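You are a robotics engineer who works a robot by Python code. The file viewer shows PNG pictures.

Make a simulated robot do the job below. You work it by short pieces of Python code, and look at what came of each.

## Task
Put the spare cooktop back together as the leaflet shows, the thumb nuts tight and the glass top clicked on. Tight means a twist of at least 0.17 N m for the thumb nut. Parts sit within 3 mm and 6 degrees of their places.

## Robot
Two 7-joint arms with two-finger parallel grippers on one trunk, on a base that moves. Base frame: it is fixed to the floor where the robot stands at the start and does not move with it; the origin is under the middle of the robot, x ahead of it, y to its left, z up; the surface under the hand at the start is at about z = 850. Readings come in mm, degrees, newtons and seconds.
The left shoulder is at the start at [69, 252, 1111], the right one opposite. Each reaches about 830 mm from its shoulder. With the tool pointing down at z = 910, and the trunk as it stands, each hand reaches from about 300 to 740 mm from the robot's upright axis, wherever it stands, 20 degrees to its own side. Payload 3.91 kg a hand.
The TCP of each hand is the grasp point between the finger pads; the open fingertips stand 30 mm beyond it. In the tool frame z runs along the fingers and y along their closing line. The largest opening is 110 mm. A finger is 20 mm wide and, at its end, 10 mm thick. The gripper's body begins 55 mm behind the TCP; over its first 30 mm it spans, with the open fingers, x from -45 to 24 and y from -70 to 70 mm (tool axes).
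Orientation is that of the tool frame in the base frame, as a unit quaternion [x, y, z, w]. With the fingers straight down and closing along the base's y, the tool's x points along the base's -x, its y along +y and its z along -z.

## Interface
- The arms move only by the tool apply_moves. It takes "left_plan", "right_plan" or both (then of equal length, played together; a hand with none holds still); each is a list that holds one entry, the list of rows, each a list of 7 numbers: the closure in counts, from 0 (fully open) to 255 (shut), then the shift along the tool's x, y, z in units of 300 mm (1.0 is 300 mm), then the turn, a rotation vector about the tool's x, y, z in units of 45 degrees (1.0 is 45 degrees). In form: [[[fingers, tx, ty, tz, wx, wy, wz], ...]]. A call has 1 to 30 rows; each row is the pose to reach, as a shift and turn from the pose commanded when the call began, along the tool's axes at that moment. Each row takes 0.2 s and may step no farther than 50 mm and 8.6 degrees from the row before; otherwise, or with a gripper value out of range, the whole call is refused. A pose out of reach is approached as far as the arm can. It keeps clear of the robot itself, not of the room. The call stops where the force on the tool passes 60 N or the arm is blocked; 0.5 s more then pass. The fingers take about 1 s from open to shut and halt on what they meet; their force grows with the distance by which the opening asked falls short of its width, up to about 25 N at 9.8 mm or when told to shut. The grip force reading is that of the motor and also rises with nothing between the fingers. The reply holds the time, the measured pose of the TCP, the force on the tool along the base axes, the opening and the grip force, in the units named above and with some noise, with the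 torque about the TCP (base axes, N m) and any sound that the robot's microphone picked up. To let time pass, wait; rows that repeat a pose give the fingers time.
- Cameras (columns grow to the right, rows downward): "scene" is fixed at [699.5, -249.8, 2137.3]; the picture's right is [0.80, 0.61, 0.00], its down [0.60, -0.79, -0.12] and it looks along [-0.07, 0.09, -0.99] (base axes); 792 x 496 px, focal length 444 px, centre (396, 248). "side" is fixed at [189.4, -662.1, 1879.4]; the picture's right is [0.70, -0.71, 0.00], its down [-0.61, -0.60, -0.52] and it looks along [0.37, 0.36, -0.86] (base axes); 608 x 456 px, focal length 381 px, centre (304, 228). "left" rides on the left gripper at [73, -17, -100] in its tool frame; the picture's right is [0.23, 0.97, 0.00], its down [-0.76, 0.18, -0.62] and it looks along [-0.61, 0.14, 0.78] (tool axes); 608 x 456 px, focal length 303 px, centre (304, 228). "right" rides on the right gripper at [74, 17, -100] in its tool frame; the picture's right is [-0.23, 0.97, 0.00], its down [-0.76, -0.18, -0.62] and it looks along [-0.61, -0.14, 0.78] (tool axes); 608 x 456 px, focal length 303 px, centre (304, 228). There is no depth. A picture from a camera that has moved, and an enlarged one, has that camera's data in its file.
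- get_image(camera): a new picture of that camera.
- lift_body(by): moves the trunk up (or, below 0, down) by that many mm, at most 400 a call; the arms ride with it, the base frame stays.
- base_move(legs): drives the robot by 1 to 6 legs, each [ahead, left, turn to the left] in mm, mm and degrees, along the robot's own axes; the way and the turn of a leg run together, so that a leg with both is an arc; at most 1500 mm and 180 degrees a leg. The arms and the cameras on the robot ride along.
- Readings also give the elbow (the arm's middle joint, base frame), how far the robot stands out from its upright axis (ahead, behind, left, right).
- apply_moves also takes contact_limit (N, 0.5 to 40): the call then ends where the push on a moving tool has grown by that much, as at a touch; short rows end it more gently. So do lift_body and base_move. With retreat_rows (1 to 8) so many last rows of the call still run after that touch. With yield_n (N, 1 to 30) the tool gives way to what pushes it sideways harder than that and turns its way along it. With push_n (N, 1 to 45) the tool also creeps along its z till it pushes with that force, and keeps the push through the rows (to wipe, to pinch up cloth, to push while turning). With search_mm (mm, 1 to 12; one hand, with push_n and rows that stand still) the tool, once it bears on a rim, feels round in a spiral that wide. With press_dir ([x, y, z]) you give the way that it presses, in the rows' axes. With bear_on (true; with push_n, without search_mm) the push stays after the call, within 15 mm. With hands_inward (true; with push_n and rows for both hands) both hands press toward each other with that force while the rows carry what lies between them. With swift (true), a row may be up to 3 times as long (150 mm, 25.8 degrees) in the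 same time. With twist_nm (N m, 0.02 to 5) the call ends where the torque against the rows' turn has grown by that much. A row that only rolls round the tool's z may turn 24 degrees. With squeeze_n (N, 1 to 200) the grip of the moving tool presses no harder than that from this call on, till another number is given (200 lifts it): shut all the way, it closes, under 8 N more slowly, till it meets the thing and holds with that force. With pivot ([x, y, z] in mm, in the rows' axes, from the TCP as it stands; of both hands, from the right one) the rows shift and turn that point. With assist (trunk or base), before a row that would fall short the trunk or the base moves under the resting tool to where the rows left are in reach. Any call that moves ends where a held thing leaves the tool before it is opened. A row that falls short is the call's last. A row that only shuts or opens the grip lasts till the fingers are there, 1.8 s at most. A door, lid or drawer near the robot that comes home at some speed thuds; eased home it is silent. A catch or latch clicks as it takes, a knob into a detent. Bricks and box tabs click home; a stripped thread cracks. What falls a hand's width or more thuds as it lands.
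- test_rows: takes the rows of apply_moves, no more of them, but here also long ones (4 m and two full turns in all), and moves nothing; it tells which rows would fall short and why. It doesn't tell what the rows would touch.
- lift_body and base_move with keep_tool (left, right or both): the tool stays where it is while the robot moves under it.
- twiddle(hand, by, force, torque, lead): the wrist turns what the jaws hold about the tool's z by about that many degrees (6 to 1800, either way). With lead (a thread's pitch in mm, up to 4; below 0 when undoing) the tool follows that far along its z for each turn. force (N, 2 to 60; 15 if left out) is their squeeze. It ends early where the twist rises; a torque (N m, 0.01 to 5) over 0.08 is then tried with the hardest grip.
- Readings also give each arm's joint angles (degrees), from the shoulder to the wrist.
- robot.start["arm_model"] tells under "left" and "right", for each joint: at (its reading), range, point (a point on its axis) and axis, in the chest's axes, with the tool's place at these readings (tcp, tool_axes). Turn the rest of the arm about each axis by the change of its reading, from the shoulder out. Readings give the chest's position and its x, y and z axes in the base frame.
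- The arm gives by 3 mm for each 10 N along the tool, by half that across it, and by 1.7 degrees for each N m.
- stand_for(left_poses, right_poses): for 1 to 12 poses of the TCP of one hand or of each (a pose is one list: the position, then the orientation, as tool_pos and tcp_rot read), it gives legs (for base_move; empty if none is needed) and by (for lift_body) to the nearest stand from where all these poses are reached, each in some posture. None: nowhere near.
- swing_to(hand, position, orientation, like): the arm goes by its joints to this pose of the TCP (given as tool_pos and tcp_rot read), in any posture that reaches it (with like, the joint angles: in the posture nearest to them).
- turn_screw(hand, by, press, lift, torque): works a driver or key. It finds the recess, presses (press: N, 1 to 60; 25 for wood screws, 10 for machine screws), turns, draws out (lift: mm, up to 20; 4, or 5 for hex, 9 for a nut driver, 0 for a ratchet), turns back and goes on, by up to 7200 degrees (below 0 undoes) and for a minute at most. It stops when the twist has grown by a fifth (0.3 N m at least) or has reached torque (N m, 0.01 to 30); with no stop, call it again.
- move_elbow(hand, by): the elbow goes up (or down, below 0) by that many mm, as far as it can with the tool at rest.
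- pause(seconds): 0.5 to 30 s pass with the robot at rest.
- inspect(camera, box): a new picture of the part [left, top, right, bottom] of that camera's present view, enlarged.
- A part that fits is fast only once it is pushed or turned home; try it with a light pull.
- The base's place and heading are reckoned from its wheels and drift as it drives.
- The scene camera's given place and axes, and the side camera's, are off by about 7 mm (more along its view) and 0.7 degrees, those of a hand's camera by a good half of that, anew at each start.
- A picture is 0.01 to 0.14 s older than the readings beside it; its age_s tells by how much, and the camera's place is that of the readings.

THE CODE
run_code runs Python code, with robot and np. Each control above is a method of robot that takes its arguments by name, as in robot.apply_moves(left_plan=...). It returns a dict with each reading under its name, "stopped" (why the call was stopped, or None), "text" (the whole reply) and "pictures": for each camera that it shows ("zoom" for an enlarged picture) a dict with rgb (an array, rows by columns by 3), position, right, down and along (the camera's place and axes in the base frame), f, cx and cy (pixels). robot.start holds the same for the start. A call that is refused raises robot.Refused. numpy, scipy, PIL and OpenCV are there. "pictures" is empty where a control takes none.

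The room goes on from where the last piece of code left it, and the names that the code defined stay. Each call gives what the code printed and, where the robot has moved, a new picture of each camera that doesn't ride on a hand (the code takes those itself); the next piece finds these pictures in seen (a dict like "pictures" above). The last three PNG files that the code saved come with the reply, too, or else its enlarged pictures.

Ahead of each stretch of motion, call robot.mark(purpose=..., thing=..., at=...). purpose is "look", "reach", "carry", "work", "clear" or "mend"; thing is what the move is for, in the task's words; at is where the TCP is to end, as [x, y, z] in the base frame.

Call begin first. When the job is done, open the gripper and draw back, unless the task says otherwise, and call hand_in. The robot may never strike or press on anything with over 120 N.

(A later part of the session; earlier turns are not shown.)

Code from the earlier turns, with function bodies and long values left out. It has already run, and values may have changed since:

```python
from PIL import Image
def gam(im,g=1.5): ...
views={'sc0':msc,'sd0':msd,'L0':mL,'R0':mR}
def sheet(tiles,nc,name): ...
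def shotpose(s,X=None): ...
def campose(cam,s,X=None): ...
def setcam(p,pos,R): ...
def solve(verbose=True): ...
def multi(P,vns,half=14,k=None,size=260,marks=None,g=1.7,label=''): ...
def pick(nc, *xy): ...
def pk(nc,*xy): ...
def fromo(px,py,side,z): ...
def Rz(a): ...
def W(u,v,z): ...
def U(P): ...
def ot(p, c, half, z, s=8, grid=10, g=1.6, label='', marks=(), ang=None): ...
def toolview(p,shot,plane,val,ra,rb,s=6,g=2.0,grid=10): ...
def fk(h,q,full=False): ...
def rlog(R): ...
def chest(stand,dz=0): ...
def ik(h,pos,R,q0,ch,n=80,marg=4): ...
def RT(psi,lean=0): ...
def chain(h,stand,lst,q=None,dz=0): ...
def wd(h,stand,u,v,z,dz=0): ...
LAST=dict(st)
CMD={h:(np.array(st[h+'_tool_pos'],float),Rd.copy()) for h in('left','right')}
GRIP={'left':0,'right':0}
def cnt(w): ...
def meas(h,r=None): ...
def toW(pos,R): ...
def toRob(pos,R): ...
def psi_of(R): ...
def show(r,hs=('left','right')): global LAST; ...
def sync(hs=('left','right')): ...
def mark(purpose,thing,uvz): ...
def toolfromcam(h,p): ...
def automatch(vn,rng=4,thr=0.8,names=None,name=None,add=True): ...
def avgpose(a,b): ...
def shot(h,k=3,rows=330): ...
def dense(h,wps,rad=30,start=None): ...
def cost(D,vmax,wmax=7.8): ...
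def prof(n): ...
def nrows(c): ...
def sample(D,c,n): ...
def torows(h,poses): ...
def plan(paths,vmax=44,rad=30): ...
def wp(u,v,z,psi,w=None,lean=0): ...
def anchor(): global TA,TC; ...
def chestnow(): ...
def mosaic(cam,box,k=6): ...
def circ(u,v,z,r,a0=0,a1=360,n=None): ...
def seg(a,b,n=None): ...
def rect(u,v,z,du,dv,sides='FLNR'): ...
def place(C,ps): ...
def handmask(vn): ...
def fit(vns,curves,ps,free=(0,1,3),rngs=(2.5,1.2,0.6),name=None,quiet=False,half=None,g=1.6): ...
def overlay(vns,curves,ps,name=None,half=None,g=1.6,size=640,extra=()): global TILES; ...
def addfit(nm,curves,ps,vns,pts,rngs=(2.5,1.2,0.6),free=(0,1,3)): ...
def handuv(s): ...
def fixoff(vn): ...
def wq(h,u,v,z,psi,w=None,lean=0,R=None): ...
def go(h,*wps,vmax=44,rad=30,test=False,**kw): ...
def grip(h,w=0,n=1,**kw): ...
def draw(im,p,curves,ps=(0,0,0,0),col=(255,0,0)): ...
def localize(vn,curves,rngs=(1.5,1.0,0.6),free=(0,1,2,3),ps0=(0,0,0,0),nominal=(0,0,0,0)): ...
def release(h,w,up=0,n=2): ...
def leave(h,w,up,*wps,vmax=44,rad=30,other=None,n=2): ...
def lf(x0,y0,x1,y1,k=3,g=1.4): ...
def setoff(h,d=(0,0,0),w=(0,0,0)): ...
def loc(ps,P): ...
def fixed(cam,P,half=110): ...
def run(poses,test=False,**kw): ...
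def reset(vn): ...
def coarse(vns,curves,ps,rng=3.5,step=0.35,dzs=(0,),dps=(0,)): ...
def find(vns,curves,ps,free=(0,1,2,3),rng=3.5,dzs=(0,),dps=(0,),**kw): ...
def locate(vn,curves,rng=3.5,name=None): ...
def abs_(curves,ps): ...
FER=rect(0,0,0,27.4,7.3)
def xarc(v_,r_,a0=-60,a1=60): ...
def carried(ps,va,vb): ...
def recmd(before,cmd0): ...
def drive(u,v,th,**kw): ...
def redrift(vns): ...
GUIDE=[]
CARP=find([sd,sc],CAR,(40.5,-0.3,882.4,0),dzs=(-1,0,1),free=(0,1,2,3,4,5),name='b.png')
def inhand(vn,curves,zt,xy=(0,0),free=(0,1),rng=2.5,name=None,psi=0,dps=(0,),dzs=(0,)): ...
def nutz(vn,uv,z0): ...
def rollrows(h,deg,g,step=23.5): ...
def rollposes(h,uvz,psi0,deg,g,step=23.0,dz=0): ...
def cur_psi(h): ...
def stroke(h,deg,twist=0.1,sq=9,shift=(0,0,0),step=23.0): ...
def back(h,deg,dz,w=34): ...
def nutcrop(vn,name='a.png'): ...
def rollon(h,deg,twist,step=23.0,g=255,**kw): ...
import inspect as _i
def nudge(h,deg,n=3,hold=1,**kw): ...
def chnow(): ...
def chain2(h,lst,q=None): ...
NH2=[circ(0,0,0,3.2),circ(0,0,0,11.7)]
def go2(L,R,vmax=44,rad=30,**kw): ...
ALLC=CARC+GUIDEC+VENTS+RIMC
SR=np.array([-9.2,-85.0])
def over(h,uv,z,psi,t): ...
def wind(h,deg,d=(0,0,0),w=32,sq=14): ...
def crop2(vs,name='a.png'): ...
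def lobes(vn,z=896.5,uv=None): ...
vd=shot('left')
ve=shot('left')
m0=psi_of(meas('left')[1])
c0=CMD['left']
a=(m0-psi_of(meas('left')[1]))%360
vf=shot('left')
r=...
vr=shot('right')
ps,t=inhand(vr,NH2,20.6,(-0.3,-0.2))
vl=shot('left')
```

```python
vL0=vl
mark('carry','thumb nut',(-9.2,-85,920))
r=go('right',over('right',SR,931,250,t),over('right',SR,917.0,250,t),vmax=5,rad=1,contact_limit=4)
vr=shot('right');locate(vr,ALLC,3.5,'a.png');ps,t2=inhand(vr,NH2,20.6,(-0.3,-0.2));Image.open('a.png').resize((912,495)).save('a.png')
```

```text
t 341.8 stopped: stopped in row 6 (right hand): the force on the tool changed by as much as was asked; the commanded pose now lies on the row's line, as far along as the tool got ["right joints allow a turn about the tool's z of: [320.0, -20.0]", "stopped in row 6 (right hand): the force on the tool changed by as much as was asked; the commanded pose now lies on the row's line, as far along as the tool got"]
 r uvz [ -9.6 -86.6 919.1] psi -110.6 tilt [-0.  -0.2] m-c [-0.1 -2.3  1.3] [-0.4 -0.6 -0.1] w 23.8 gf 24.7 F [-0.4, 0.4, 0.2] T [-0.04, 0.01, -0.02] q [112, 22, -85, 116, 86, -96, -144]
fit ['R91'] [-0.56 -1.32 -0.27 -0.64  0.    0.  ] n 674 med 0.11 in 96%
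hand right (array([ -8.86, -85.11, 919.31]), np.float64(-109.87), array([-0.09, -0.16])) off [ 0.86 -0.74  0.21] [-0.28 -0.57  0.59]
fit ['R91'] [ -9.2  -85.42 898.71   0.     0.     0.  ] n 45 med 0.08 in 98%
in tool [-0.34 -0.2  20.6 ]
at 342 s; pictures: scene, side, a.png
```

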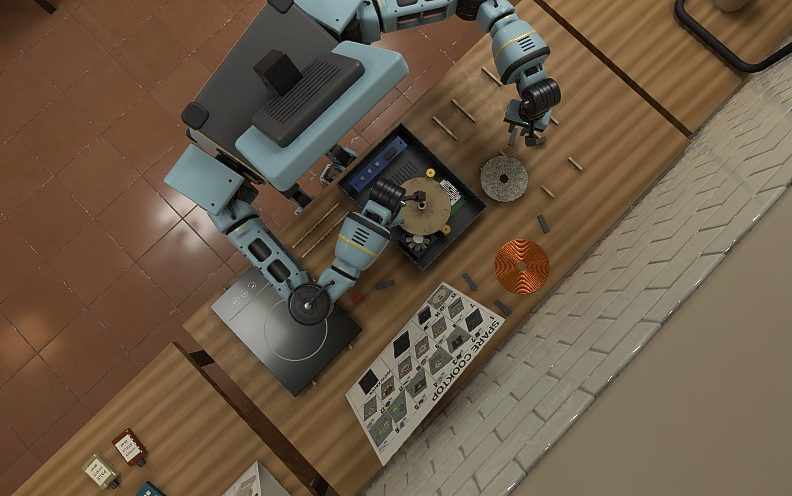

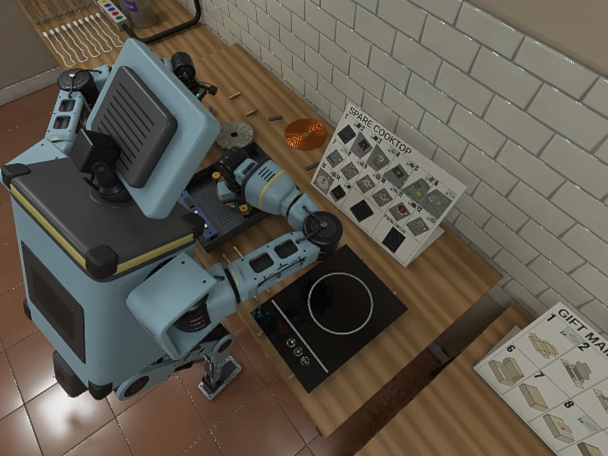

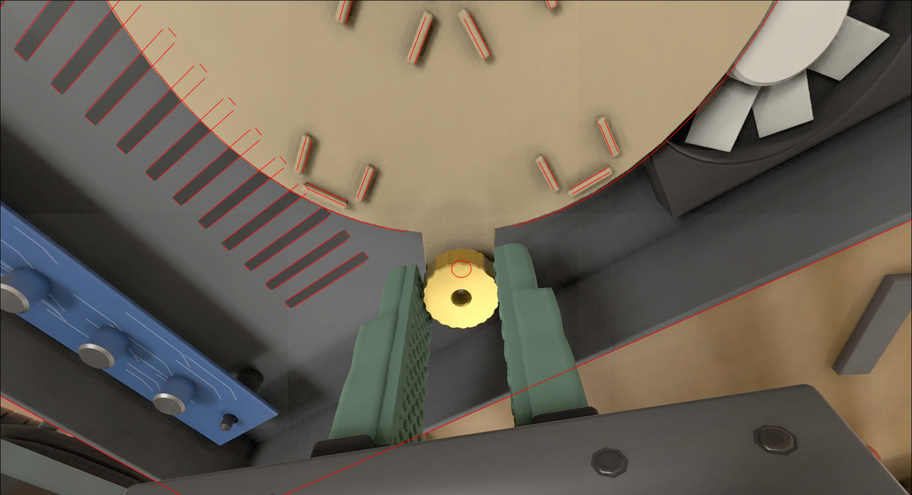

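```python
mark('work','thumb nut',(-9.2,-85,917))
p,R=CMD['right'];r=run({'right':[(p+[0,0,-1.3],R,255)]},squeeze_n=14)
r,a=rollon('right',295,0.13);tot=a;T=[]
vr=shot('right');locate(vr,ALLC,3);print(nutz(vr,SR,899),tot,LAST['right_elbow']);T.append(vr)
F=np.array(LAST['right_ft_force'])
r=wind('right',295,(0.1*F[0],0.1*F[1],-1.5))
r,a=rollon('right',295,0.11);tot+=a
vr=shot('right');locate(vr,ALLC,3);print(nutz(vr,SR,898),tot,LAST['right_elbow']);T.append(vr)
crop2(T)
```

```text
t 342.3 stopped: None ["right joints allow a turn about the tool's z of: [320.0, -20.0]"]
 r uvz [ -9.5 -86.7 919.1] psi -110.7 tilt [-0.3 -0.1] m-c [-0.1 -2.4  1.3] [-0.2 -0.4 -0.2] w 24.0 gf 14.9 F [0.5, -2.9, 2.4] T [-0.1, -0.09, -0.03] q [112, 22, -84, 116, 86, -95, -144]
t 345.7 stopped: None ["right joints allow a turn about the tool's z of: [20.0, -320.0]"]
 r uvz [ -9.4 -85.6 918.3] psi -45.6 tilt [-0.2  0.1] m-c [ 0.2 -1.3  0.5] [-0.1 -0.4 -0.2] w 24.0 gf 15.5 F [0.9, -2.6, 0.8] T [-0.01, -0.04, 0.0] q [107, 21, -79, 116, 83, -101, 150]
fit ['R92'] [-0.17 -0.01  0.36 -0.57  0.    0.  ] n 539 med 0.14 in 94%
hand right (array([ -8.69, -85.48, 918.27]), np.float64(-44.97), array([-0.26,  0.1 ])) off [ 1.04 -1.12  0.47] [-0.02 -0.41  0.49]
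R92 nut top on the stud axis [ -9.27 -85.04 899.42]
899.4206178776902 295 [543.0, -364.1, 1053.9]
t 349.7 stopped: None ["right joints allow a turn about the tool's z of: [320.0, -20.0]"]
 r uvz [-10.1 -84.8 917.1] psi -110.1 tilt [-0.2 -0.3] m-c [-0.5 -0.1  0.8] [-0.5 -0.4  0.3] w 32.1 gf 0.1 F [-0.2, -0.1, 0.0] T [0.03, -0.02, 0.0] q [113, 22, -86, 116, 87, -94, -144]
t 350.6 stopped: None ["right joints allow a turn about the tool's z of: [320.0, -20.0]"]
 r uvz [ -9.5 -85.1 917.1] psi -110.4 tilt [-0.4 -0.3] m-c [-0.  -0.5  0.8] [-0.4 -0.3  0.1] w 23.7 gf 12.2 F [2.1, -2.6, 0.0] T [-0.01, 0.03, -0.06] q [113, 22, -86, 116, 87, -94, -144]
t 354.0 stopped: None ["right joints allow a turn about the tool's z of: [20.0, -320.0]"]
 r uvz [-10.  -85.4 916.5] psi -45.5 tilt [-0.3  0.1] m-c [-0.5 -0.7  0.2] [-0.1 -0.3 -0. ] w 23.6 gf 14.6 F [0.5, -0.6, -0.5] T [-0.01, 0.04, 0.05] q [107, 21, -79, 116, 83, -100, 151]
fit ['R93'] [-0.16 -0.15  0.59 -0.56  0.    0.  ] n 499 med 0.16 in 92%
hand right (array([ -9.59, -85.37, 915.77]), np.float64(-44.94), array([-0.32,  0.21])) off [ 0.01 -0.75 -0.53] [ 0.09 -0.34  0.53]
R93 nut top on the stud axis [ -9.71 -85.32 898.81]
898.8064607484453 590 [540.5, -366.1, 1052.5]
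at 354 s; pictures: scene, side, a.png
```

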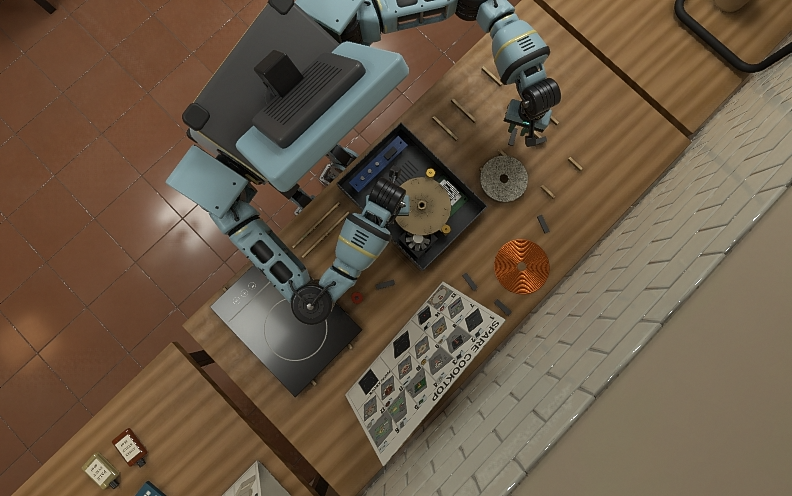

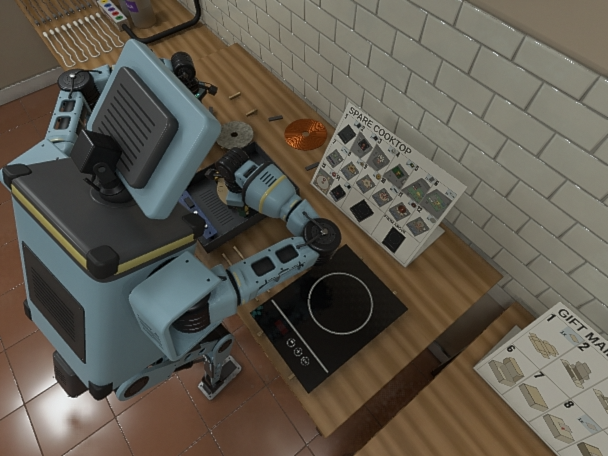

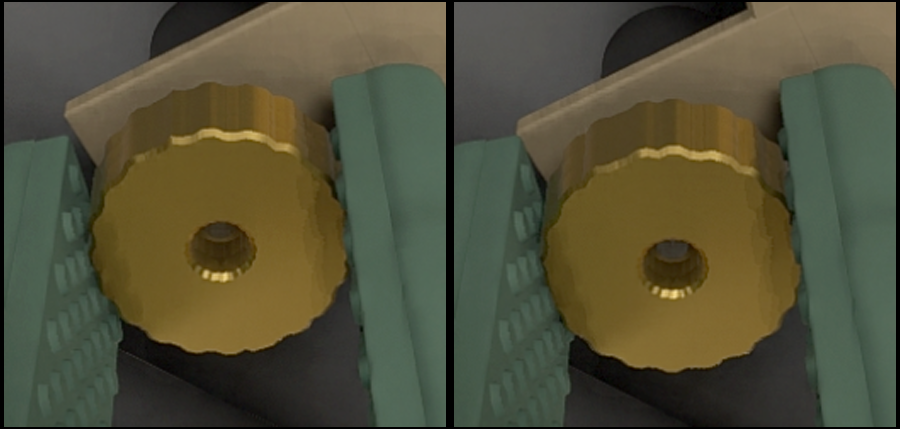

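```python
T=[]
for i in range(3):
    r=wind('right',295,(0.2,-0.3,0.6) if i==0 else (0,0,0))
    r,a=rollon('right',295,0.11);tot+=a
    vr=shot('right');locate(vr,ALLC,3);print(nutz(vr,SR,897.5),tot,LAST['right_elbow']);T.append(vr)
    if r['stopped']: break
crop2(T)
```

```text
t 358.0 stopped: None ["right joints allow a turn about the tool's z of: [320.0, -20.0]"]
 r uvz [-11.1 -86.7 918. ] psi -110.1 tilt [-0.7 -0.1] m-c [-2.  -1.6  1.1] [-0.2  0.   0.3] w 31.6 gf 0.0 F [-0.4, 0.2, 0.1] T [-0.03, 0.0, 0.01] q [113, 22, -86, 116, 87, -94, -144]
t 358.9 stopped: None ["right joints allow a turn about the tool's z of: [320.0, -20.0]"]
 r uvz [-10.9 -86.9 917.9] psi -110.5 tilt [-0.5 -0.1] m-c [-1.8 -1.8  1. ] [-0.3 -0.1 -0. ] w 24.1 gf 11.7 F [-0.1, -0.2, 0.0] T [-0.02, -0.03, 0.01] q [113, 22, -86, 116, 87, -94, -144]
t 362.3 stopped: None ["right joints allow a turn about the tool's z of: [20.0, -320.0]"]
 r uvz [-10.9 -87.  917.5] psi -45.5 tilt [-0.4  0. ] m-c [-1.8 -1.9  0.6] [-0.2 -0.3 -0.1] w 23.7 gf 12.2 F [-1.3, -0.1, -0.3] T [0.01, 0.03, 0.0] q [107, 21, -79, 116, 83, -100, 151]
fit ['R94'] [-1.21 -0.05  0.15 -0.38  0.    0.  ] n 459 med 0.17 in 90%
hand right (array([ -9.21, -85.69, 917.15]), np.float64(-45.15), array([-0.39,  0.01])) off [ 0.16 -0.81  0.25] [-0.11 -0.27  0.32]
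R94 nut top on the stud axis [ -9.71 -85.32 899.21]
899.2103360113455 885 [540.4, -363.6, 1052.6]
t 366.1 stopped: None ["right joints allow a turn about the tool's z of: [320.0, -20.0]"]
 r uvz [-10.4 -86.1 919.7] psi -110.2 tilt [-0.7 -0.1] m-c [-1.2 -1.1  2.8] [-0.2  0.   0.2] w 31.8 gf 0.0 F [0.0, -0.9, 0.1] T [-0.02, 0.01, 0.04] q [113, 22, -86, 116, 87, -94, -144]
t 366.9 stopped: None ["right joints allow a turn about the tool's z of: [320.0, -20.0]"]
 r uvz [-10.8 -86.  919.8] psi -110.5 tilt [-0.2  0. ] m-c [-1.6 -0.9  2.9] [-0.2 -0.5 -0. ] w 24.1 gf 12.0 F [-0.8, 1.1, -0.1] T [-0.02, -0.06, -0.01] q [113, 22, -86, 116, 87, -94, -144]
t 370.3 stopped: None ["right joints allow a turn about the tool's z of: [20.0, -320.0]"]
 r uvz [-11.7 -87.2 917.5] psi -45.4 tilt [-0.4  0. ] m-c [-2.6 -2.   0.6] [-0.2 -0.3  0.1] w 24.1 gf 14.7 F [-0.4, 0.9, 0.0] T [0.03, -0.03, 0.01] q [106, 21, -79, 116, 82, -101, 150]
fit ['R95'] [-2.36 -1.09 -0.92 -0.55  0.    0.  ] n 442 med 0.15 in 89%
hand right (array([ -8.89, -85.27, 918.44]), np.float64(-44.79), array([-0.39,  0.08])) off [ 0.48 -0.38  1.54] [-0.03 -0.28  0.67]
R95 nut top on the stud axis [ -9.26 -85.04 899.42]
899.4191260702095 1180 [540.3, -366.0, 1053.7]
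t 374.1 stopped: None ["right joints allow a turn about the tool's z of: [320.0, -20.0]"]
 r uvz [-11.9 -87.2 917.5] psi -110.4 tilt [-0.3 -0.1] m-c [-2.8 -2.   0.6] [-0.2 -0.4  0.1] w 31.7 gf 0.1 F [0.4, -0.6, 1.1] T [-0.01, -0.01, -0.03] q [113, 22, -86, 116, 87, -94, -144]
t 374.9 stopped: None ["right joints allow a turn about the tool's z of: [320.0, -20.0]"]
 r uvz [-11.7 -87.3 917.4] psi -110.2 tilt [-0.2 -0.1] m-c [-2.6 -2.1  0.5] [-0.3 -0.4  0.2] w 24.4 gf 12.2 F [-0.2, 0.6, 0.0] T [0.02, 0.0, 0.0] q [113, 22, -86, 116, 87, -94, -144]
t 378.9 stopped: stopped in row 15 (right hand): the torque grew by the amount asked; the commanded pose is now the measured one ["right joints allow a turn about the tool's z of: [30.0, -310.0]", 'stopped in row 15 (right hand): the torque grew by the amount asked; the commanded pose is now the measured one']
 r uvz [-11.6 -87.3 917.2] psi -38.2 tilt [-0.4  0.1] m-c [-2.5 -2.1  0.3] [ 0.  -0.2  7.3] w 24.4 gf 12.2 F [-0.7, -0.8, 0.5] T [0.03, -0.02, 0.02] q [107, 21, -80, 116, 83, -100, 143]
rolled 288.0
fit ['R96'] [-1.26 -1.14  1.   -0.35  0.    0.  ] n 531 med 0.16 in 91%
hand right (array([ -8.7 , -85.22, 916.3 ]), np.float64(-37.79), array([-0.44,  0.13])) off [ 0.67 -0.34 -0.61] [ 0.01 -0.23  0.63]
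R96 nut top on the stud axis [ -9.22 -85.02 896.79]
896.7854342848618 1467.9575774333412 [542.3, -368.0, 1056.9]
at 379 s; pictures: scene, side, a.png
```

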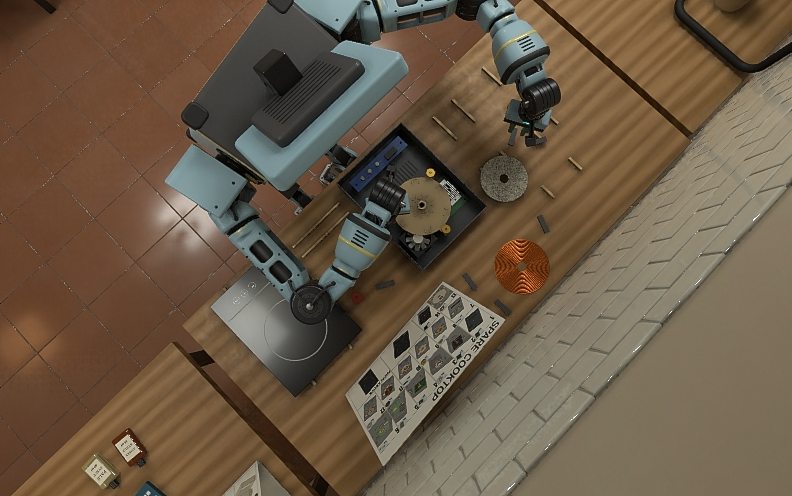

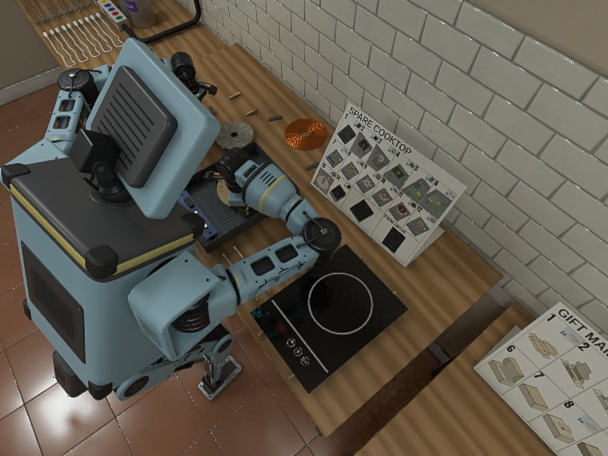

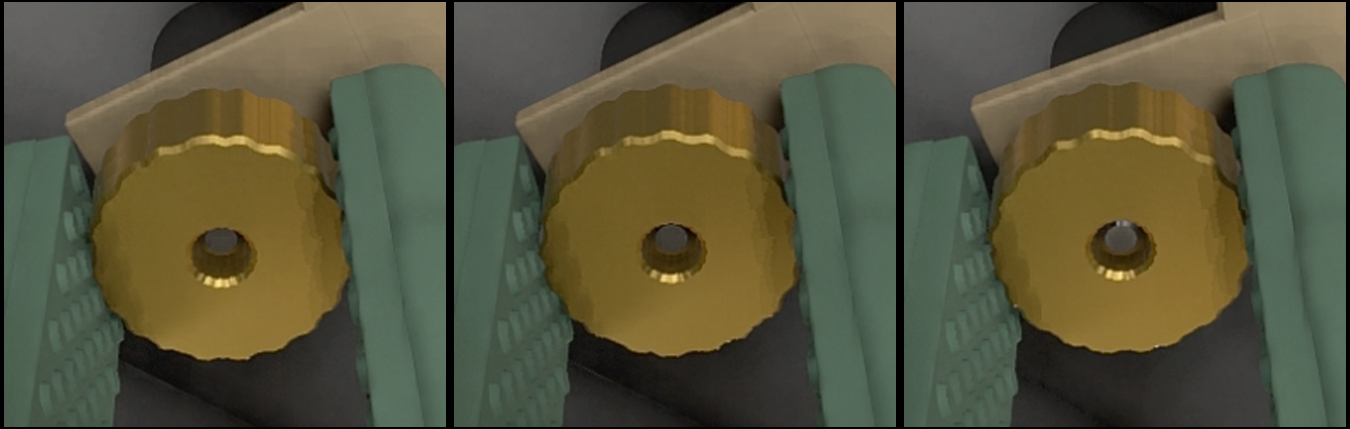

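```python
r=wind('right',200,(0,0,0),sq=200)
va=shot('right')
r,a=rollon('right',105,0.25,step=8.0)
vb=shot('right');crop2([va,vb])
```

```text
t 381.9 stopped: None ["right joints allow a turn about the tool's z of: [230.0, -110.0]"]
 r uvz [-11.7 -87.  917.2] psi 162.0 tilt [-0.4 -0.1] m-c [-2.6 -1.8  0.3] [-0.2 -0.3  0.5] w 32.3 gf 0.1 F [-0.6, 0.7, 0.2] T [0.0, 0.02, 0.03] q [112, 22, -85, 116, 86, -95, -56]
t 382.8 stopped: None ["right joints allow a turn about the tool's z of: [230.0, -110.0]"]
 r uvz [-11.8 -87.1 917.2] psi 162.0 tilt [-0.4 -0.1] m-c [-2.7 -1.9  0.3] [-0.2 -0.3  0.5] w 23.9 gf 25.1 F [-1.1, -0.3, -0.1] T [0.01, 0.0, -0.01] q [112, 22, -85, 116, 86, -95, -56]
t 387.8 stopped: None ["right joints allow a turn about the tool's z of: [120.0, -220.0]"]
 r uvz [-11.5 -87.2 917.1] psi 57.1 tilt [-0.4  0. ] m-c [-2.4 -2.   0.2] [-0.1 -0.2  0.6] w 23.4 gf 24.8 F [0.5, 1.2, -0.4] T [0.03, -0.05, 0.18] q [109, 22, -82, 116, 84, -98, 48]
at 388 s; pictures: scene, side, a.png
```

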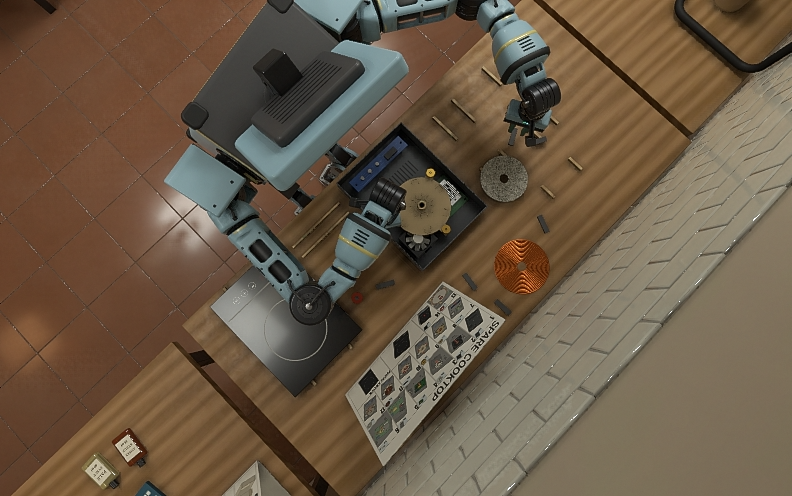

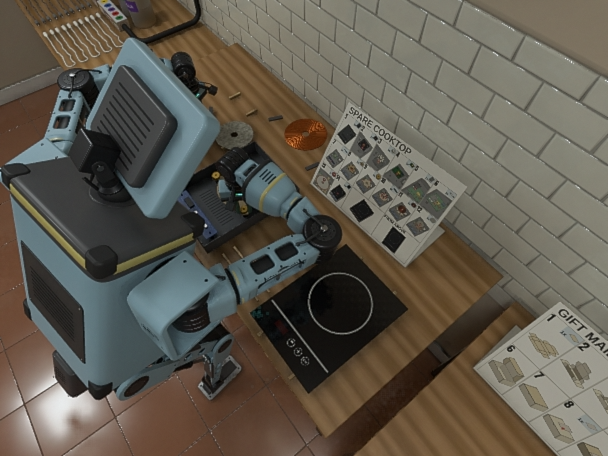

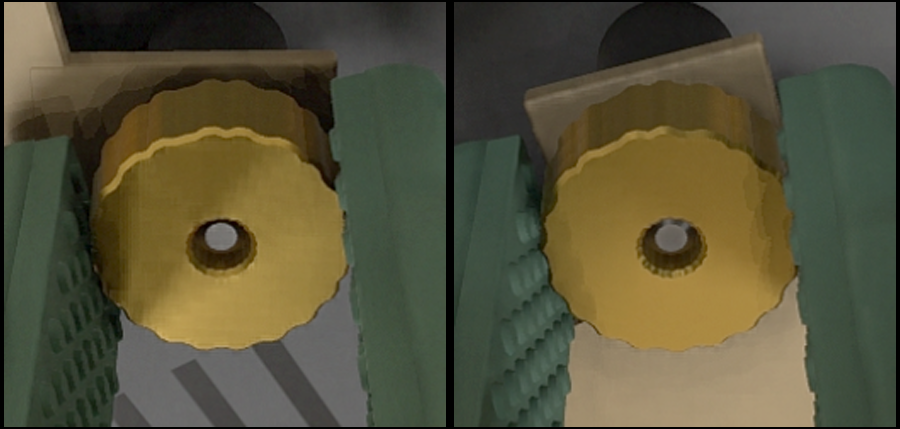

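```python
r,a=rollon('right',30,0.21,step=5.0)
vc=shot('right');crop2([vb,vc])
```

```text
t 390.4 stopped: None ["right joints allow a turn about the tool's z of: [90.0, -250.0]"]
 r uvz [-11.5 -87.2 917.1] psi 27.5 tilt [-0.3  0.3] m-c [-2.4 -2.   0.2] [ 0.1 -0.4  0.9] w 23.4 gf 24.7 F [-0.4, -0.8, -0.2] T [-0.03, -0.03, 0.21] q [108, 21, -82, 116, 84, -98, 78]
at 390 s; pictures: scene, side, a.png
```

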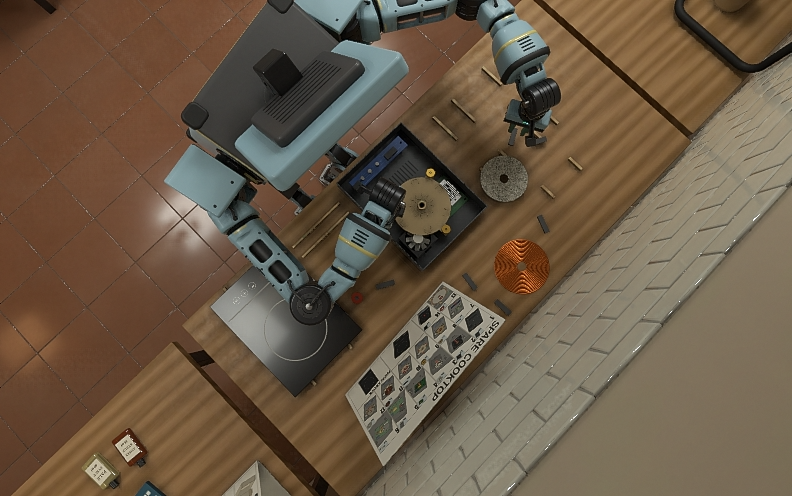

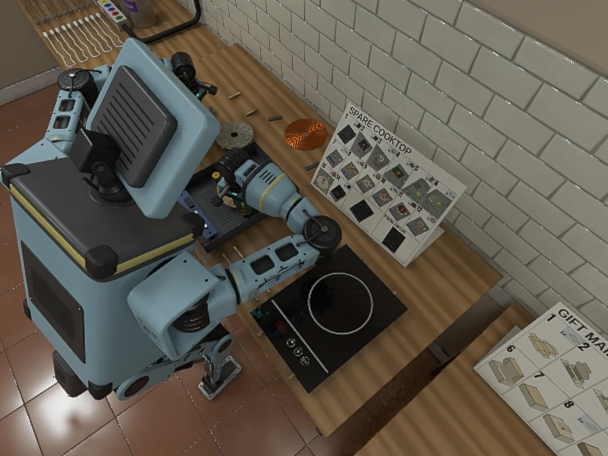

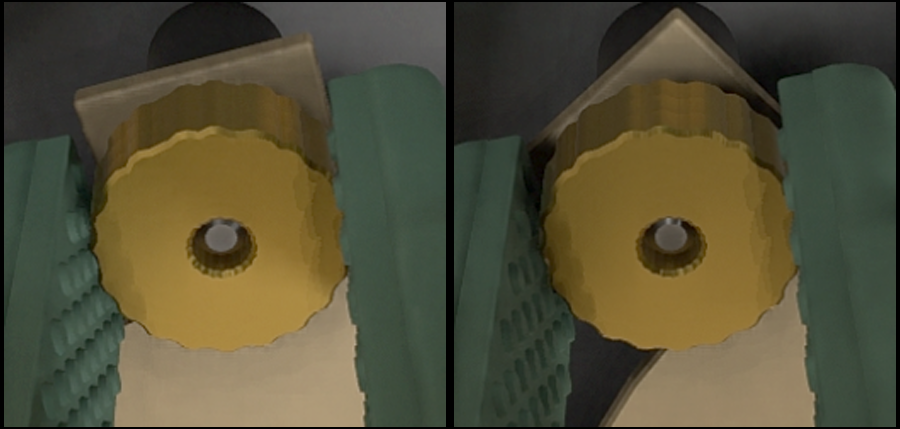

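```python
def tipdepth(vn,uv,show=None):
    p=views[vn]
    f=fit(vn,[circ(0,0,0,11.6,n=90)],find(vn,NH2,(*uv,896.7,0),free=(0,1),rng=3,quiet=True),free=(0,1),rngs=(0.7,0.5),quiet=True)
    fh=fit(vn,[circ(0,0,0,3.3,n=40)],f,free=(0,1),rngs=(0.4,0.3),quiet=True)
    o=U(p['position']);d=f[:3]-o;dh=d[:2]/np.linalg.norm(d[:2]);tn=np.linalg.norm(d[:2])/-d[2]
    g0=np.r_[f[:2]-dh*1.2,f[2],0,0,0]
    g=fit(vn,[circ(0,0,0,1.45,n=30)],g0,free=(0,1),rngs=(0.5,0.3,0.25),quiet=True)
    print(vn,'depth by rim %.2f by hole %.2f'%((f[:2]-g[:2])@dh/tn,(fh[:2]-g[:2])@dh/tn))
    return overlay([vn],[circ(*(g[:2]-fh[:2]),0,1.45),circ(0,0,0,3.3)],fh,size=260,half=5)[0]
T=[]
for v in ['R62','R63','R64','R65','R66','R67']:
    if v in views: T.append(tipdepth(v,(137.5,-1)))
for v in ['R95','R96',va,vb,vc]: T.append(tipdepth(v,SR))
sheet(T,6,'a.png')
```

```text
R62 depth by rim 1.98 by hole 1.84
R63 depth by rim 1.58 by hole 1.52
R64 depth by rim 1.83 by hole 1.82
R65 depth by rim 1.81 by hole 1.84
R66 depth by rim 1.78 by hole 1.78
R67 depth by rim 1.83 by hole 1.80
R95 depth by rim 2.32 by hole 2.46
R96 depth by rim 1.81 by hole 1.90
R97 depth by rim 1.79 by hole 2.02
R98 depth by rim 1.93 by hole 1.83
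R99 depth by rim 1.90 by hole 1.82
at 390 s; pictures: a.png
```

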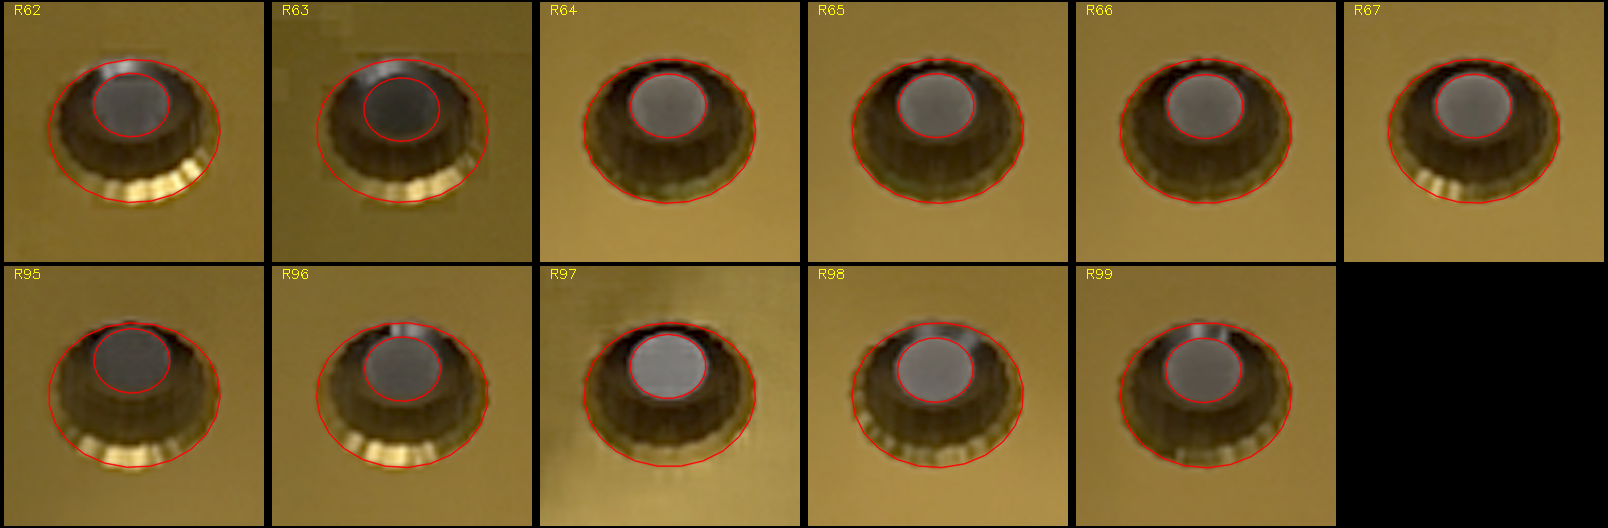

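```python
vl=shot('left');fixoff(vl)
f2=find(vl,FER,(81.7,351.5,854.8,117.7),free=(0,1,3),rng=5,dps=(-3,-1.5,0,1.5,3),name='a.png',g=1.2)
f2z=fit(vl,FER,f2,free=(0,1,2,3),rngs=(0.6,0.45))
# the leaning bar, from all left views that show it
C=np.array([(163.3,406.3,868.6),(150.9,413.5,870.5),(135.7,361.7,854.3),(123.4,368.6,856.5)]);c=C.mean(0)
ax=(C[0]+C[1]-C[2]-C[3]);ax/=np.linalg.norm(ax);ay=(C[1]+C[3]-C[0]-C[2]);ay-=ax*(ax@ay);ay/=np.linalg.norm(ay);Rm=np.stack([ax,ay,np.cross(ax,ay)],1)
yaw=np.degrees(np.arctan2(ax[1],ax[0]));w=np.degrees(rlog(Rm@Rz(-yaw)));f1=np.r_[c,yaw,w[:2]];print(f1.round(1))
f1a=find(vl,FER,f1,free=(0,1,3),rng=5)
VS=['L68','L69','L71','L73',vL0,vl]
f1b=fit(VS,FER,f1a,free=(0,1,2,3,4,5),rngs=(2.5,1.5,1.0,0.6))
sheet(overlay(VS[:2]+VS[-2:],FER,f1b,size=450,half=40,g=1.2),4,'b.png')
for x in VS: fit(x,FER,f1b,free=(0,1),rngs=(1.2,0.6))
```

```text
hand left (array([ 79.75, 351.98, 919.84]), np.float64(117.9), array([-0.13, -0.04])) off [-0.65 -1.02  0.34] [-0.04  0.23  0.2 ]
fit ['L100'] [ 80.94 350.71 854.8  117.58   0.     0.  ] n 67 med 0.06 in 99%
fit ['L100'] [ 80.66 351.01 853.52 117.59   0.     0.  ] n 67 med 0.04 in 100%
[143.3 387.5 862.5  58.4  17.2  -0.8]
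fit ['L100'] [142.67 386.23 862.47  59.45  17.2   -0.76] n 55 med 0.06 in 87%
fit ['L68', 'L69', 'L71', 'L73', 'L90', 'L100'] [142.68 385.18 863.66  59.74  17.62   0.89] n 277 med 0.17 in 86%
fit ['L68'] [142.65 385.06 863.66  59.74  17.62   0.89] n 46 med 0.07 in 100%
fit ['L69'] [142.99 385.07 863.66  59.74  17.62   0.89] n 50 med 0.06 in 100%
fit ['L71'] [142.   384.45 863.66  59.74  17.62   0.89] n 46 med 0.03 in 100%
fit ['L73'] [142.71 385.34 863.66  59.74  17.62   0.89] n 20 med 0.05 in 100%
fit ['L90'] [142.55 384.71 863.66  59.74  17.62   0.89] n 65 med 0.13 in 91%
fit ['L100'] [142.54 385.19 863.66  59.74  17.62   0.89] n 65 med 0.12 in 97%
at 390 s; pictures: a.png, b.png
```

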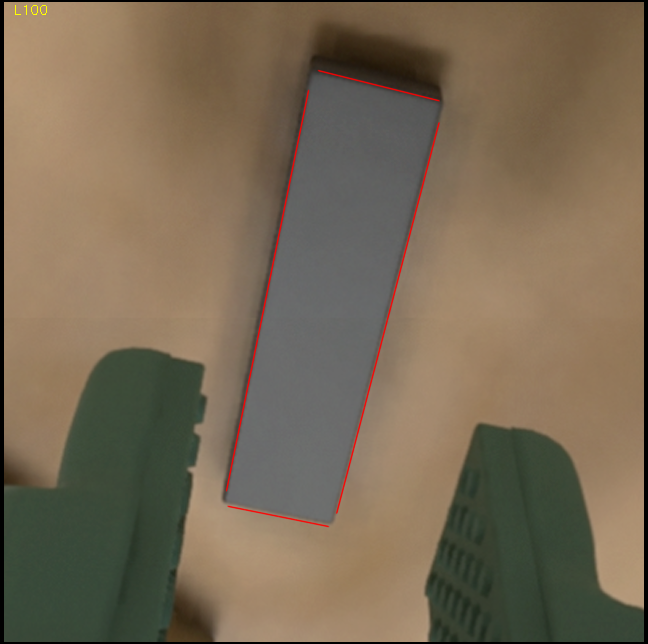

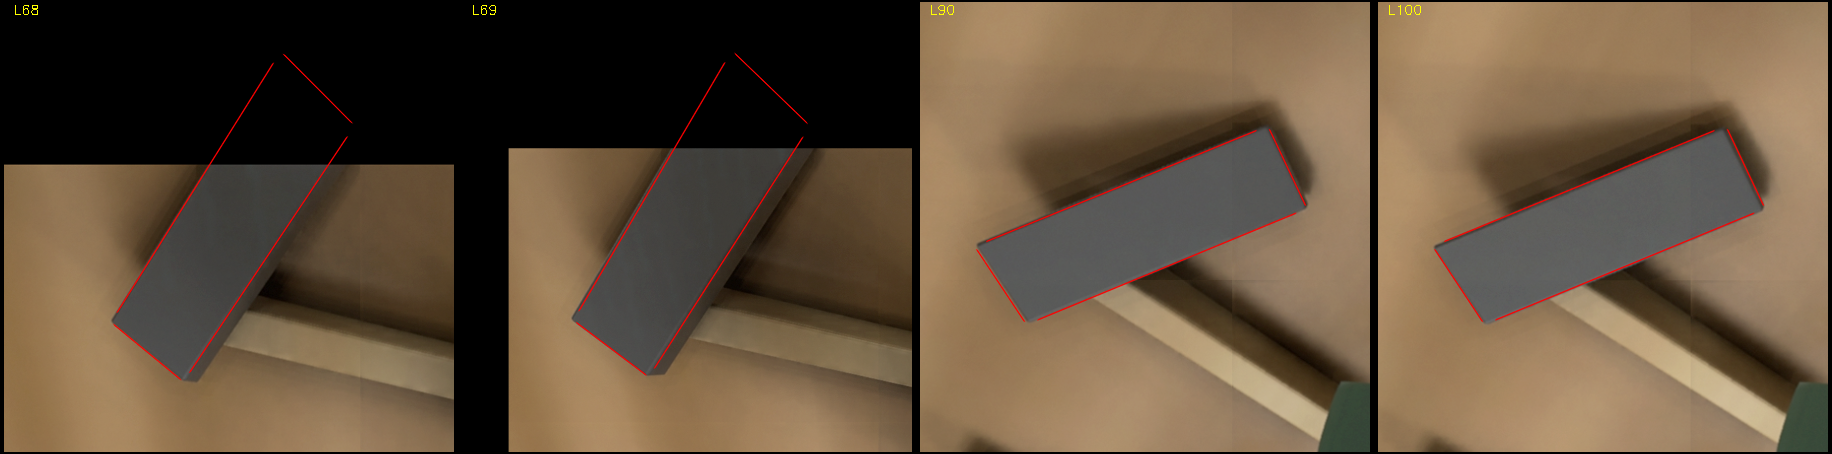

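```python
mark('reach','ferrite bar',(123.8,-231.6,912))
setoff('right',(-1.5,-1.5,0.5),(0,-0.3,0.1))
r=leave('right',34,0,(-8,-88,965,30),(115,-222,962,60),(123.8,-231.6,912,61.4,26),other=('left',[(80.8,350.9,884,117.6)]))
vl=shot('left');vr=shot('right');fixoff(vl);fixoff(vr)
f2=find(vl,FER,f2,free=(0,1,3),rng=3);fit(vl,FER,f2,free=(0,1,2,3),rngs=(0.6,0.45))
f6=find(vr,FER,(123.8,-231.6,854.8,61.4),free=(0,1,3),rng=5,dps=(-3,-1.5,0,1.5,3));fit(vr,FER,f6,free=(0,1,2,3),rngs=(0.6,0.45))
sheet(overlay([vl],FER,f2,size=500,half=40,g=1.2)+overlay([vr],FER,f6,size=500,half=40,g=1.2),2,'a.png')
```

```text
t 393.1 stopped: None ["left joints allow a turn about the tool's z of: [120.0, -210.0]", "right joints allow a turn about the tool's z of: [160.0, -180.0]"]
 r uvz [ 126.3 -227.7  912.3] psi 61.4 tilt [ 0.1 -0.2] m-c [1.3 2.2 0.8] [-0.2 -0.4  0.1] w 26.0 gf 0.0 F [0.9, -0.3, 0.2] T [0.02, -0.01, 0.02] q [111, 44, -82, 106, 85, -94, 12]
 l uvz [ 81.  350.2 885.6] psi 117.5 tilt [-0.1  0.1] m-c [-0.7 -1.6  1.9] [0.1 0.3 0.1] w 25.6 gf 0.0 F [-0.1, -0.2, -0.9] T [0.02, -0.03, 0.0] q [118, 52, -96, 83, -89, 83, -44]
hand left (array([ 81.38, 349.89, 885.18]), np.float64(117.48), array([-0.14,  0.03])) off [-0.07 -2.03  1.52] [-0.01  0.37  0.08]
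hand right (array([ 126.46, -228.12,  912.14]), np.float64(61.44), array([ 0.01, -0.21])) off [1.16 1.98 0.64] [-0.21 -0.31  0.14]
fit ['L101'] [ 81.25 349.87 854.8  117.44   0.     0.  ] n 68 med 0.06 in 100%
fit ['L101'] [ 81.06 350.11 854.19 117.42   0.     0.  ] n 68 med 0.03 in 100%
fit ['R102'] [ 124.71 -232.09  854.8    61.22    0.      0.  ] n 68 med 0.07 in 99%
fit ['R102'] [ 124.64 -232.17  855.04   61.19    0.      0.  ] n 66 med 0.06 in 100%
at 393 s; pictures: scene, side, a.png
```

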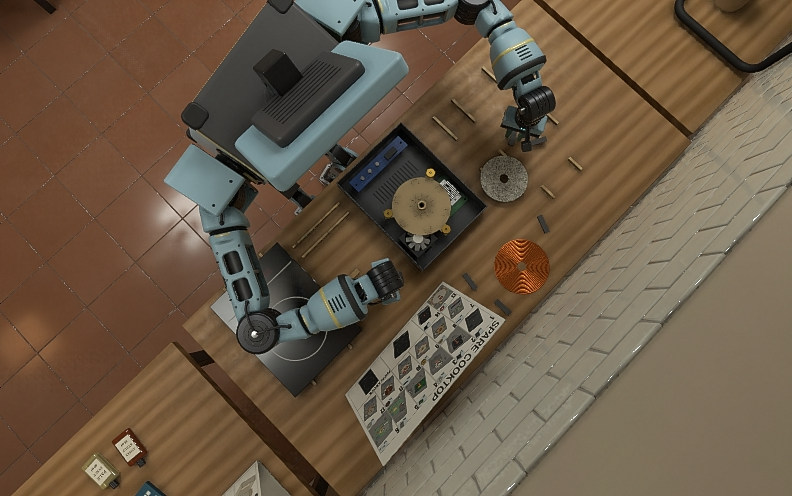

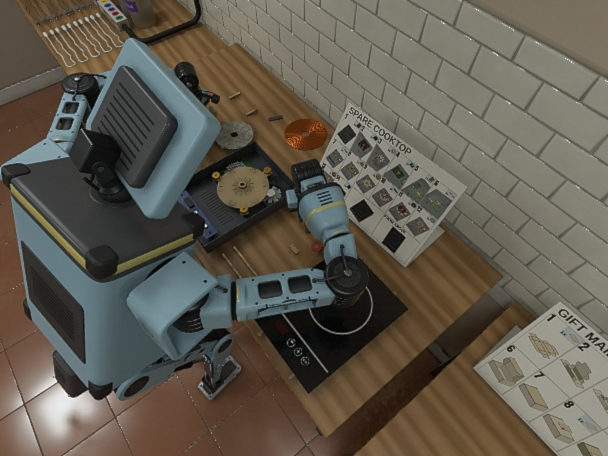

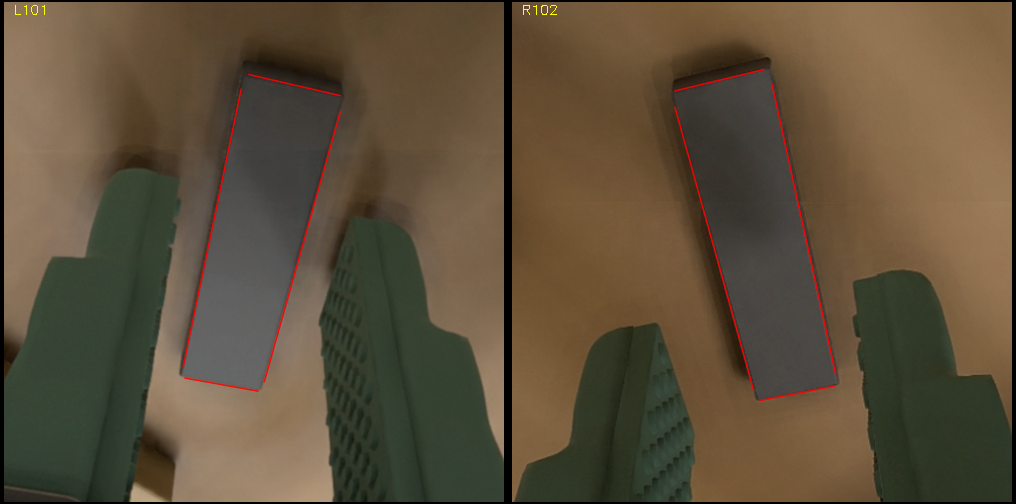

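```python
mark('reach','ferrite bar',(124.7,-232.1,881))
r=go2([(81.2,350,880.6,117.5)],[(124.7,-232.1,881.2,61.2)],vmax=20)
vl=shot('left');vr=shot('right');fixoff(vl);fixoff(vr)
def barin(vn,ps):
    ps=find(vn,FER,ps,free=(0,1,3),rng=3,quiet=True);ps=fit(vn,FER,ps,free=(0,1,2,3),rngs=(0.6,0.45));p,R=shotpose(vn.lower());t=(W(*ps[:3])-p)@R
    d=(ps[3]-psi_of(R)+90)%180-90;print('in tool',t.round(2),'dpsi %.2f'%d);return ps,np.r_[t,d]
f2,t2=barin(vl,f2);f6,t6=barin(vr,f6)
sheet(overlay([vl],FER,f2,size=500,half=40,g=1.2)+overlay([vr],FER,f6,size=500,half=40,g=1.2),2,'a.png')
```

```text
t 394.1 stopped: None ["left joints allow a turn about the tool's z of: [120.0, -210.0]", "right joints allow a turn about the tool's z of: [160.0, -180.0]"]
 l uvz [ 81.  350.5 880.8] psi 117.5 tilt [-0.1  0.1] m-c [-0.4 -1.5  1.7] [0.1 0.5 0.1] w 25.6 gf 0.1 F [-0.3, 0.1, 0.5] T [0.0, 0.01, 0.05] q [117, 52, -97, 82, -90, 83, -44]
 r uvz [ 123.9 -233.3  882.4] psi 61.3 tilt [-0.  -0.2] m-c [0.4 0.7 1.8] [-0.4 -0.2  0.3] w 26.0 gf 0.0 F [-0.2, 0.0, 0.5] T [0.01, -0.04, -0.02] q [108, 45, -84, 106, 82, -91, 11]
hand left (array([ 81.45, 350.02, 880.44]), np.float64(117.49), array([-0.11,  0.02])) off [ 0.17 -2.01  1.36] [0.01 0.48 0.06]
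hand right (array([ 122.74, -232.99,  882.23]), np.float64(61.38), array([-0.08, -0.2 ])) off [-0.8   1.09  1.67] [-0.41 -0.23  0.32]
fit ['L103'] [ 81.19 350.09 854.53 117.72   0.     0.  ] n 68 med 0.04 in 100%
in tool [-0.15  0.15 25.92] dpsi 0.23
fit ['R104'] [ 122.58 -232.86  854.74   61.24    0.      0.  ] n 68 med 0.07 in 99%
in tool [-0.14  0.22 27.49] dpsi -0.13
at 394 s; pictures: scene, side, a.png
```

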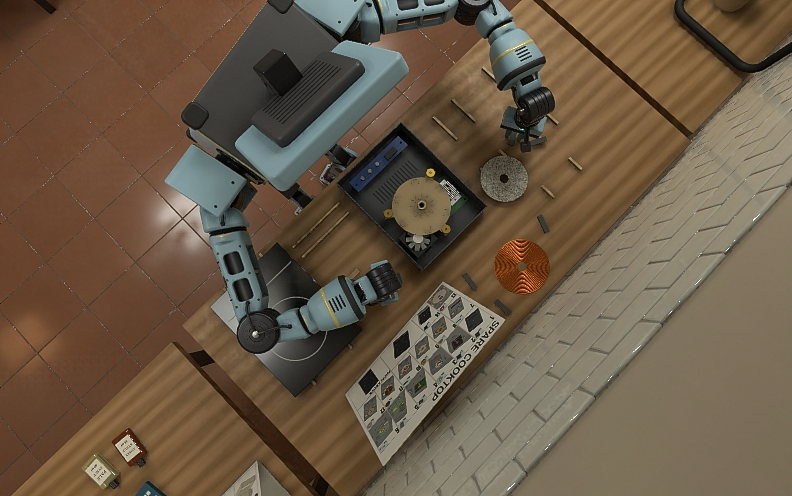

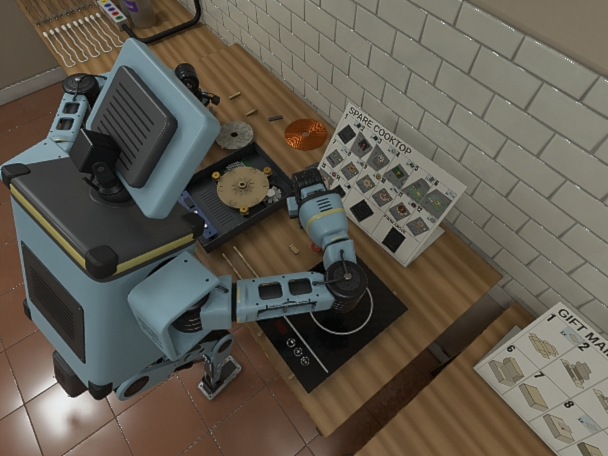

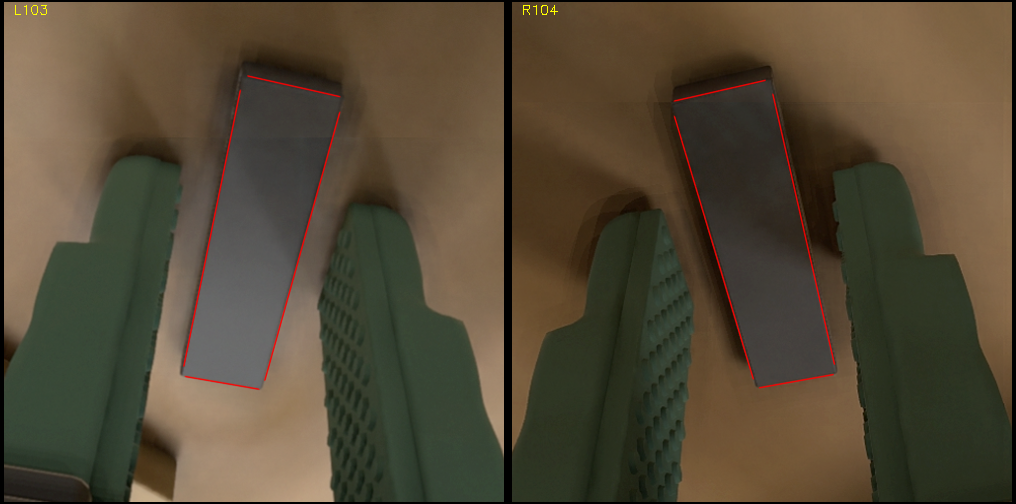

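```python
pr,Rr=CMD['right'];pr=pr+[0,0,-1.3]
r=run({'left':[(*CMD['left'],GRIP['left']),(*CMD['left'],255)],'right':[(pr,Rr,GRIP['right']),(pr,Rr,255)]},squeeze_n=15)
vl=shot('left');vr=shot('right');fixoff(vl);fixoff(vr)
f2,t2=barin(vl,f2);f6,t6=barin(vr,f6)
sheet(overlay([vl],FER,f2,size=500,half=40,g=1.2)+overlay([vr],FER,f6,size=500,half=40,g=1.2),2,'a.png')
print(CARP,[ (np.round(c[0],1),np.round(c[-1],1)) for c in GUIDE[:12]])
```

```text
t 395.2 stopped: None ["left joints allow a turn about the tool's z of: [120.0, -210.0]", "right joints allow a turn about the tool's z of: [160.0, -180.0]"]
 l uvz [ 81.1 350.5 880.7] psi 117.4 tilt [-0.2  0.1] m-c [-0.3 -1.5  1.6] [ 0.2  0.6 -0. ] w 14.2 gf 13.1 F [0.4, -0.4, 0.4] T [0.0, -0.03, -0.03] q [117, 52, -97, 82, -90, 83, -44]
 r uvz [ 124.7 -234.4  879.9] psi 61.4 tilt [-0.3  0.2] m-c [ 1.1 -0.5  0.6] [ 0.  -0.   0.4] w 14.3 gf 13.3 F [-0.2, 0.3, 0.4] T [0.0, 0.0, -0.03] q [107, 45, -83, 106, 82, -91, 11]
hand left (array([ 81.59, 350.01, 880.34]), np.float64(117.4), array([-0.14,  0.06])) off [ 0.32 -2.03  1.26] [ 0.05  0.51 -0.02]
hand right (array([ 123.65, -233.88,  879.46]), np.float64(61.47), array([-0.34,  0.18])) off [0.11 0.2  0.2 ] [-0.03  0.02  0.42]
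fit ['L105'] [ 81.55 350.11 854.9  118.11   0.     0.  ] n 31 med 0.07 in 100%
in tool [-0.06 -0.06 25.44] dpsi 0.71
fit ['R106'] [ 124.14 -233.16  853.59   61.2     0.      0.  ] n 29 med 0.05 in 97%
in tool [-0.87 -0.26 25.87] dpsi -0.28
[ 40.64134602   0.1234407  882.12368251  -0.12838372   0.07400628  -0.13474182] [(array([21.5,  5.5,  2.5]), array([15.5, 15.9,  2.5])), (array([14.2, 15.1,  2.5]), array([20.1,  4.7,  2.5])), (array([72.4, 34.9,  2.5]), array([66.5, 45.3,  2.5])), (array([65.1, 44.5,  2.5]), array([71.1, 34.1,  2.5])), (array([25.7, 26.5,  2.5]), array([17. , 21.5,  2.5])), (array([17.8, 20.1,  2.5]), array([26.5, 25.1,  2.5])), (array([35. , 10.4,  2.5]), array([26.3,  5.4,  2.5])), (array([27.1,  4. ,  2.5]), array([35.8,  9. ,  2.5])), (array([60.8, 46.8,  2.5]), array([52.1, 41.7,  2.5])), (array([52.9, 40.3,  2.5]), array([61.6, 45.4,  2.5])), (array([70.1, 30.7,  2.5]), array([61.4, 25.6,  2.5])), (array([62.2, 24.2,  2.5]), array([70.9, 29.3,  2.5]))]
at 395 s; pictures: scene, side, a.png
```

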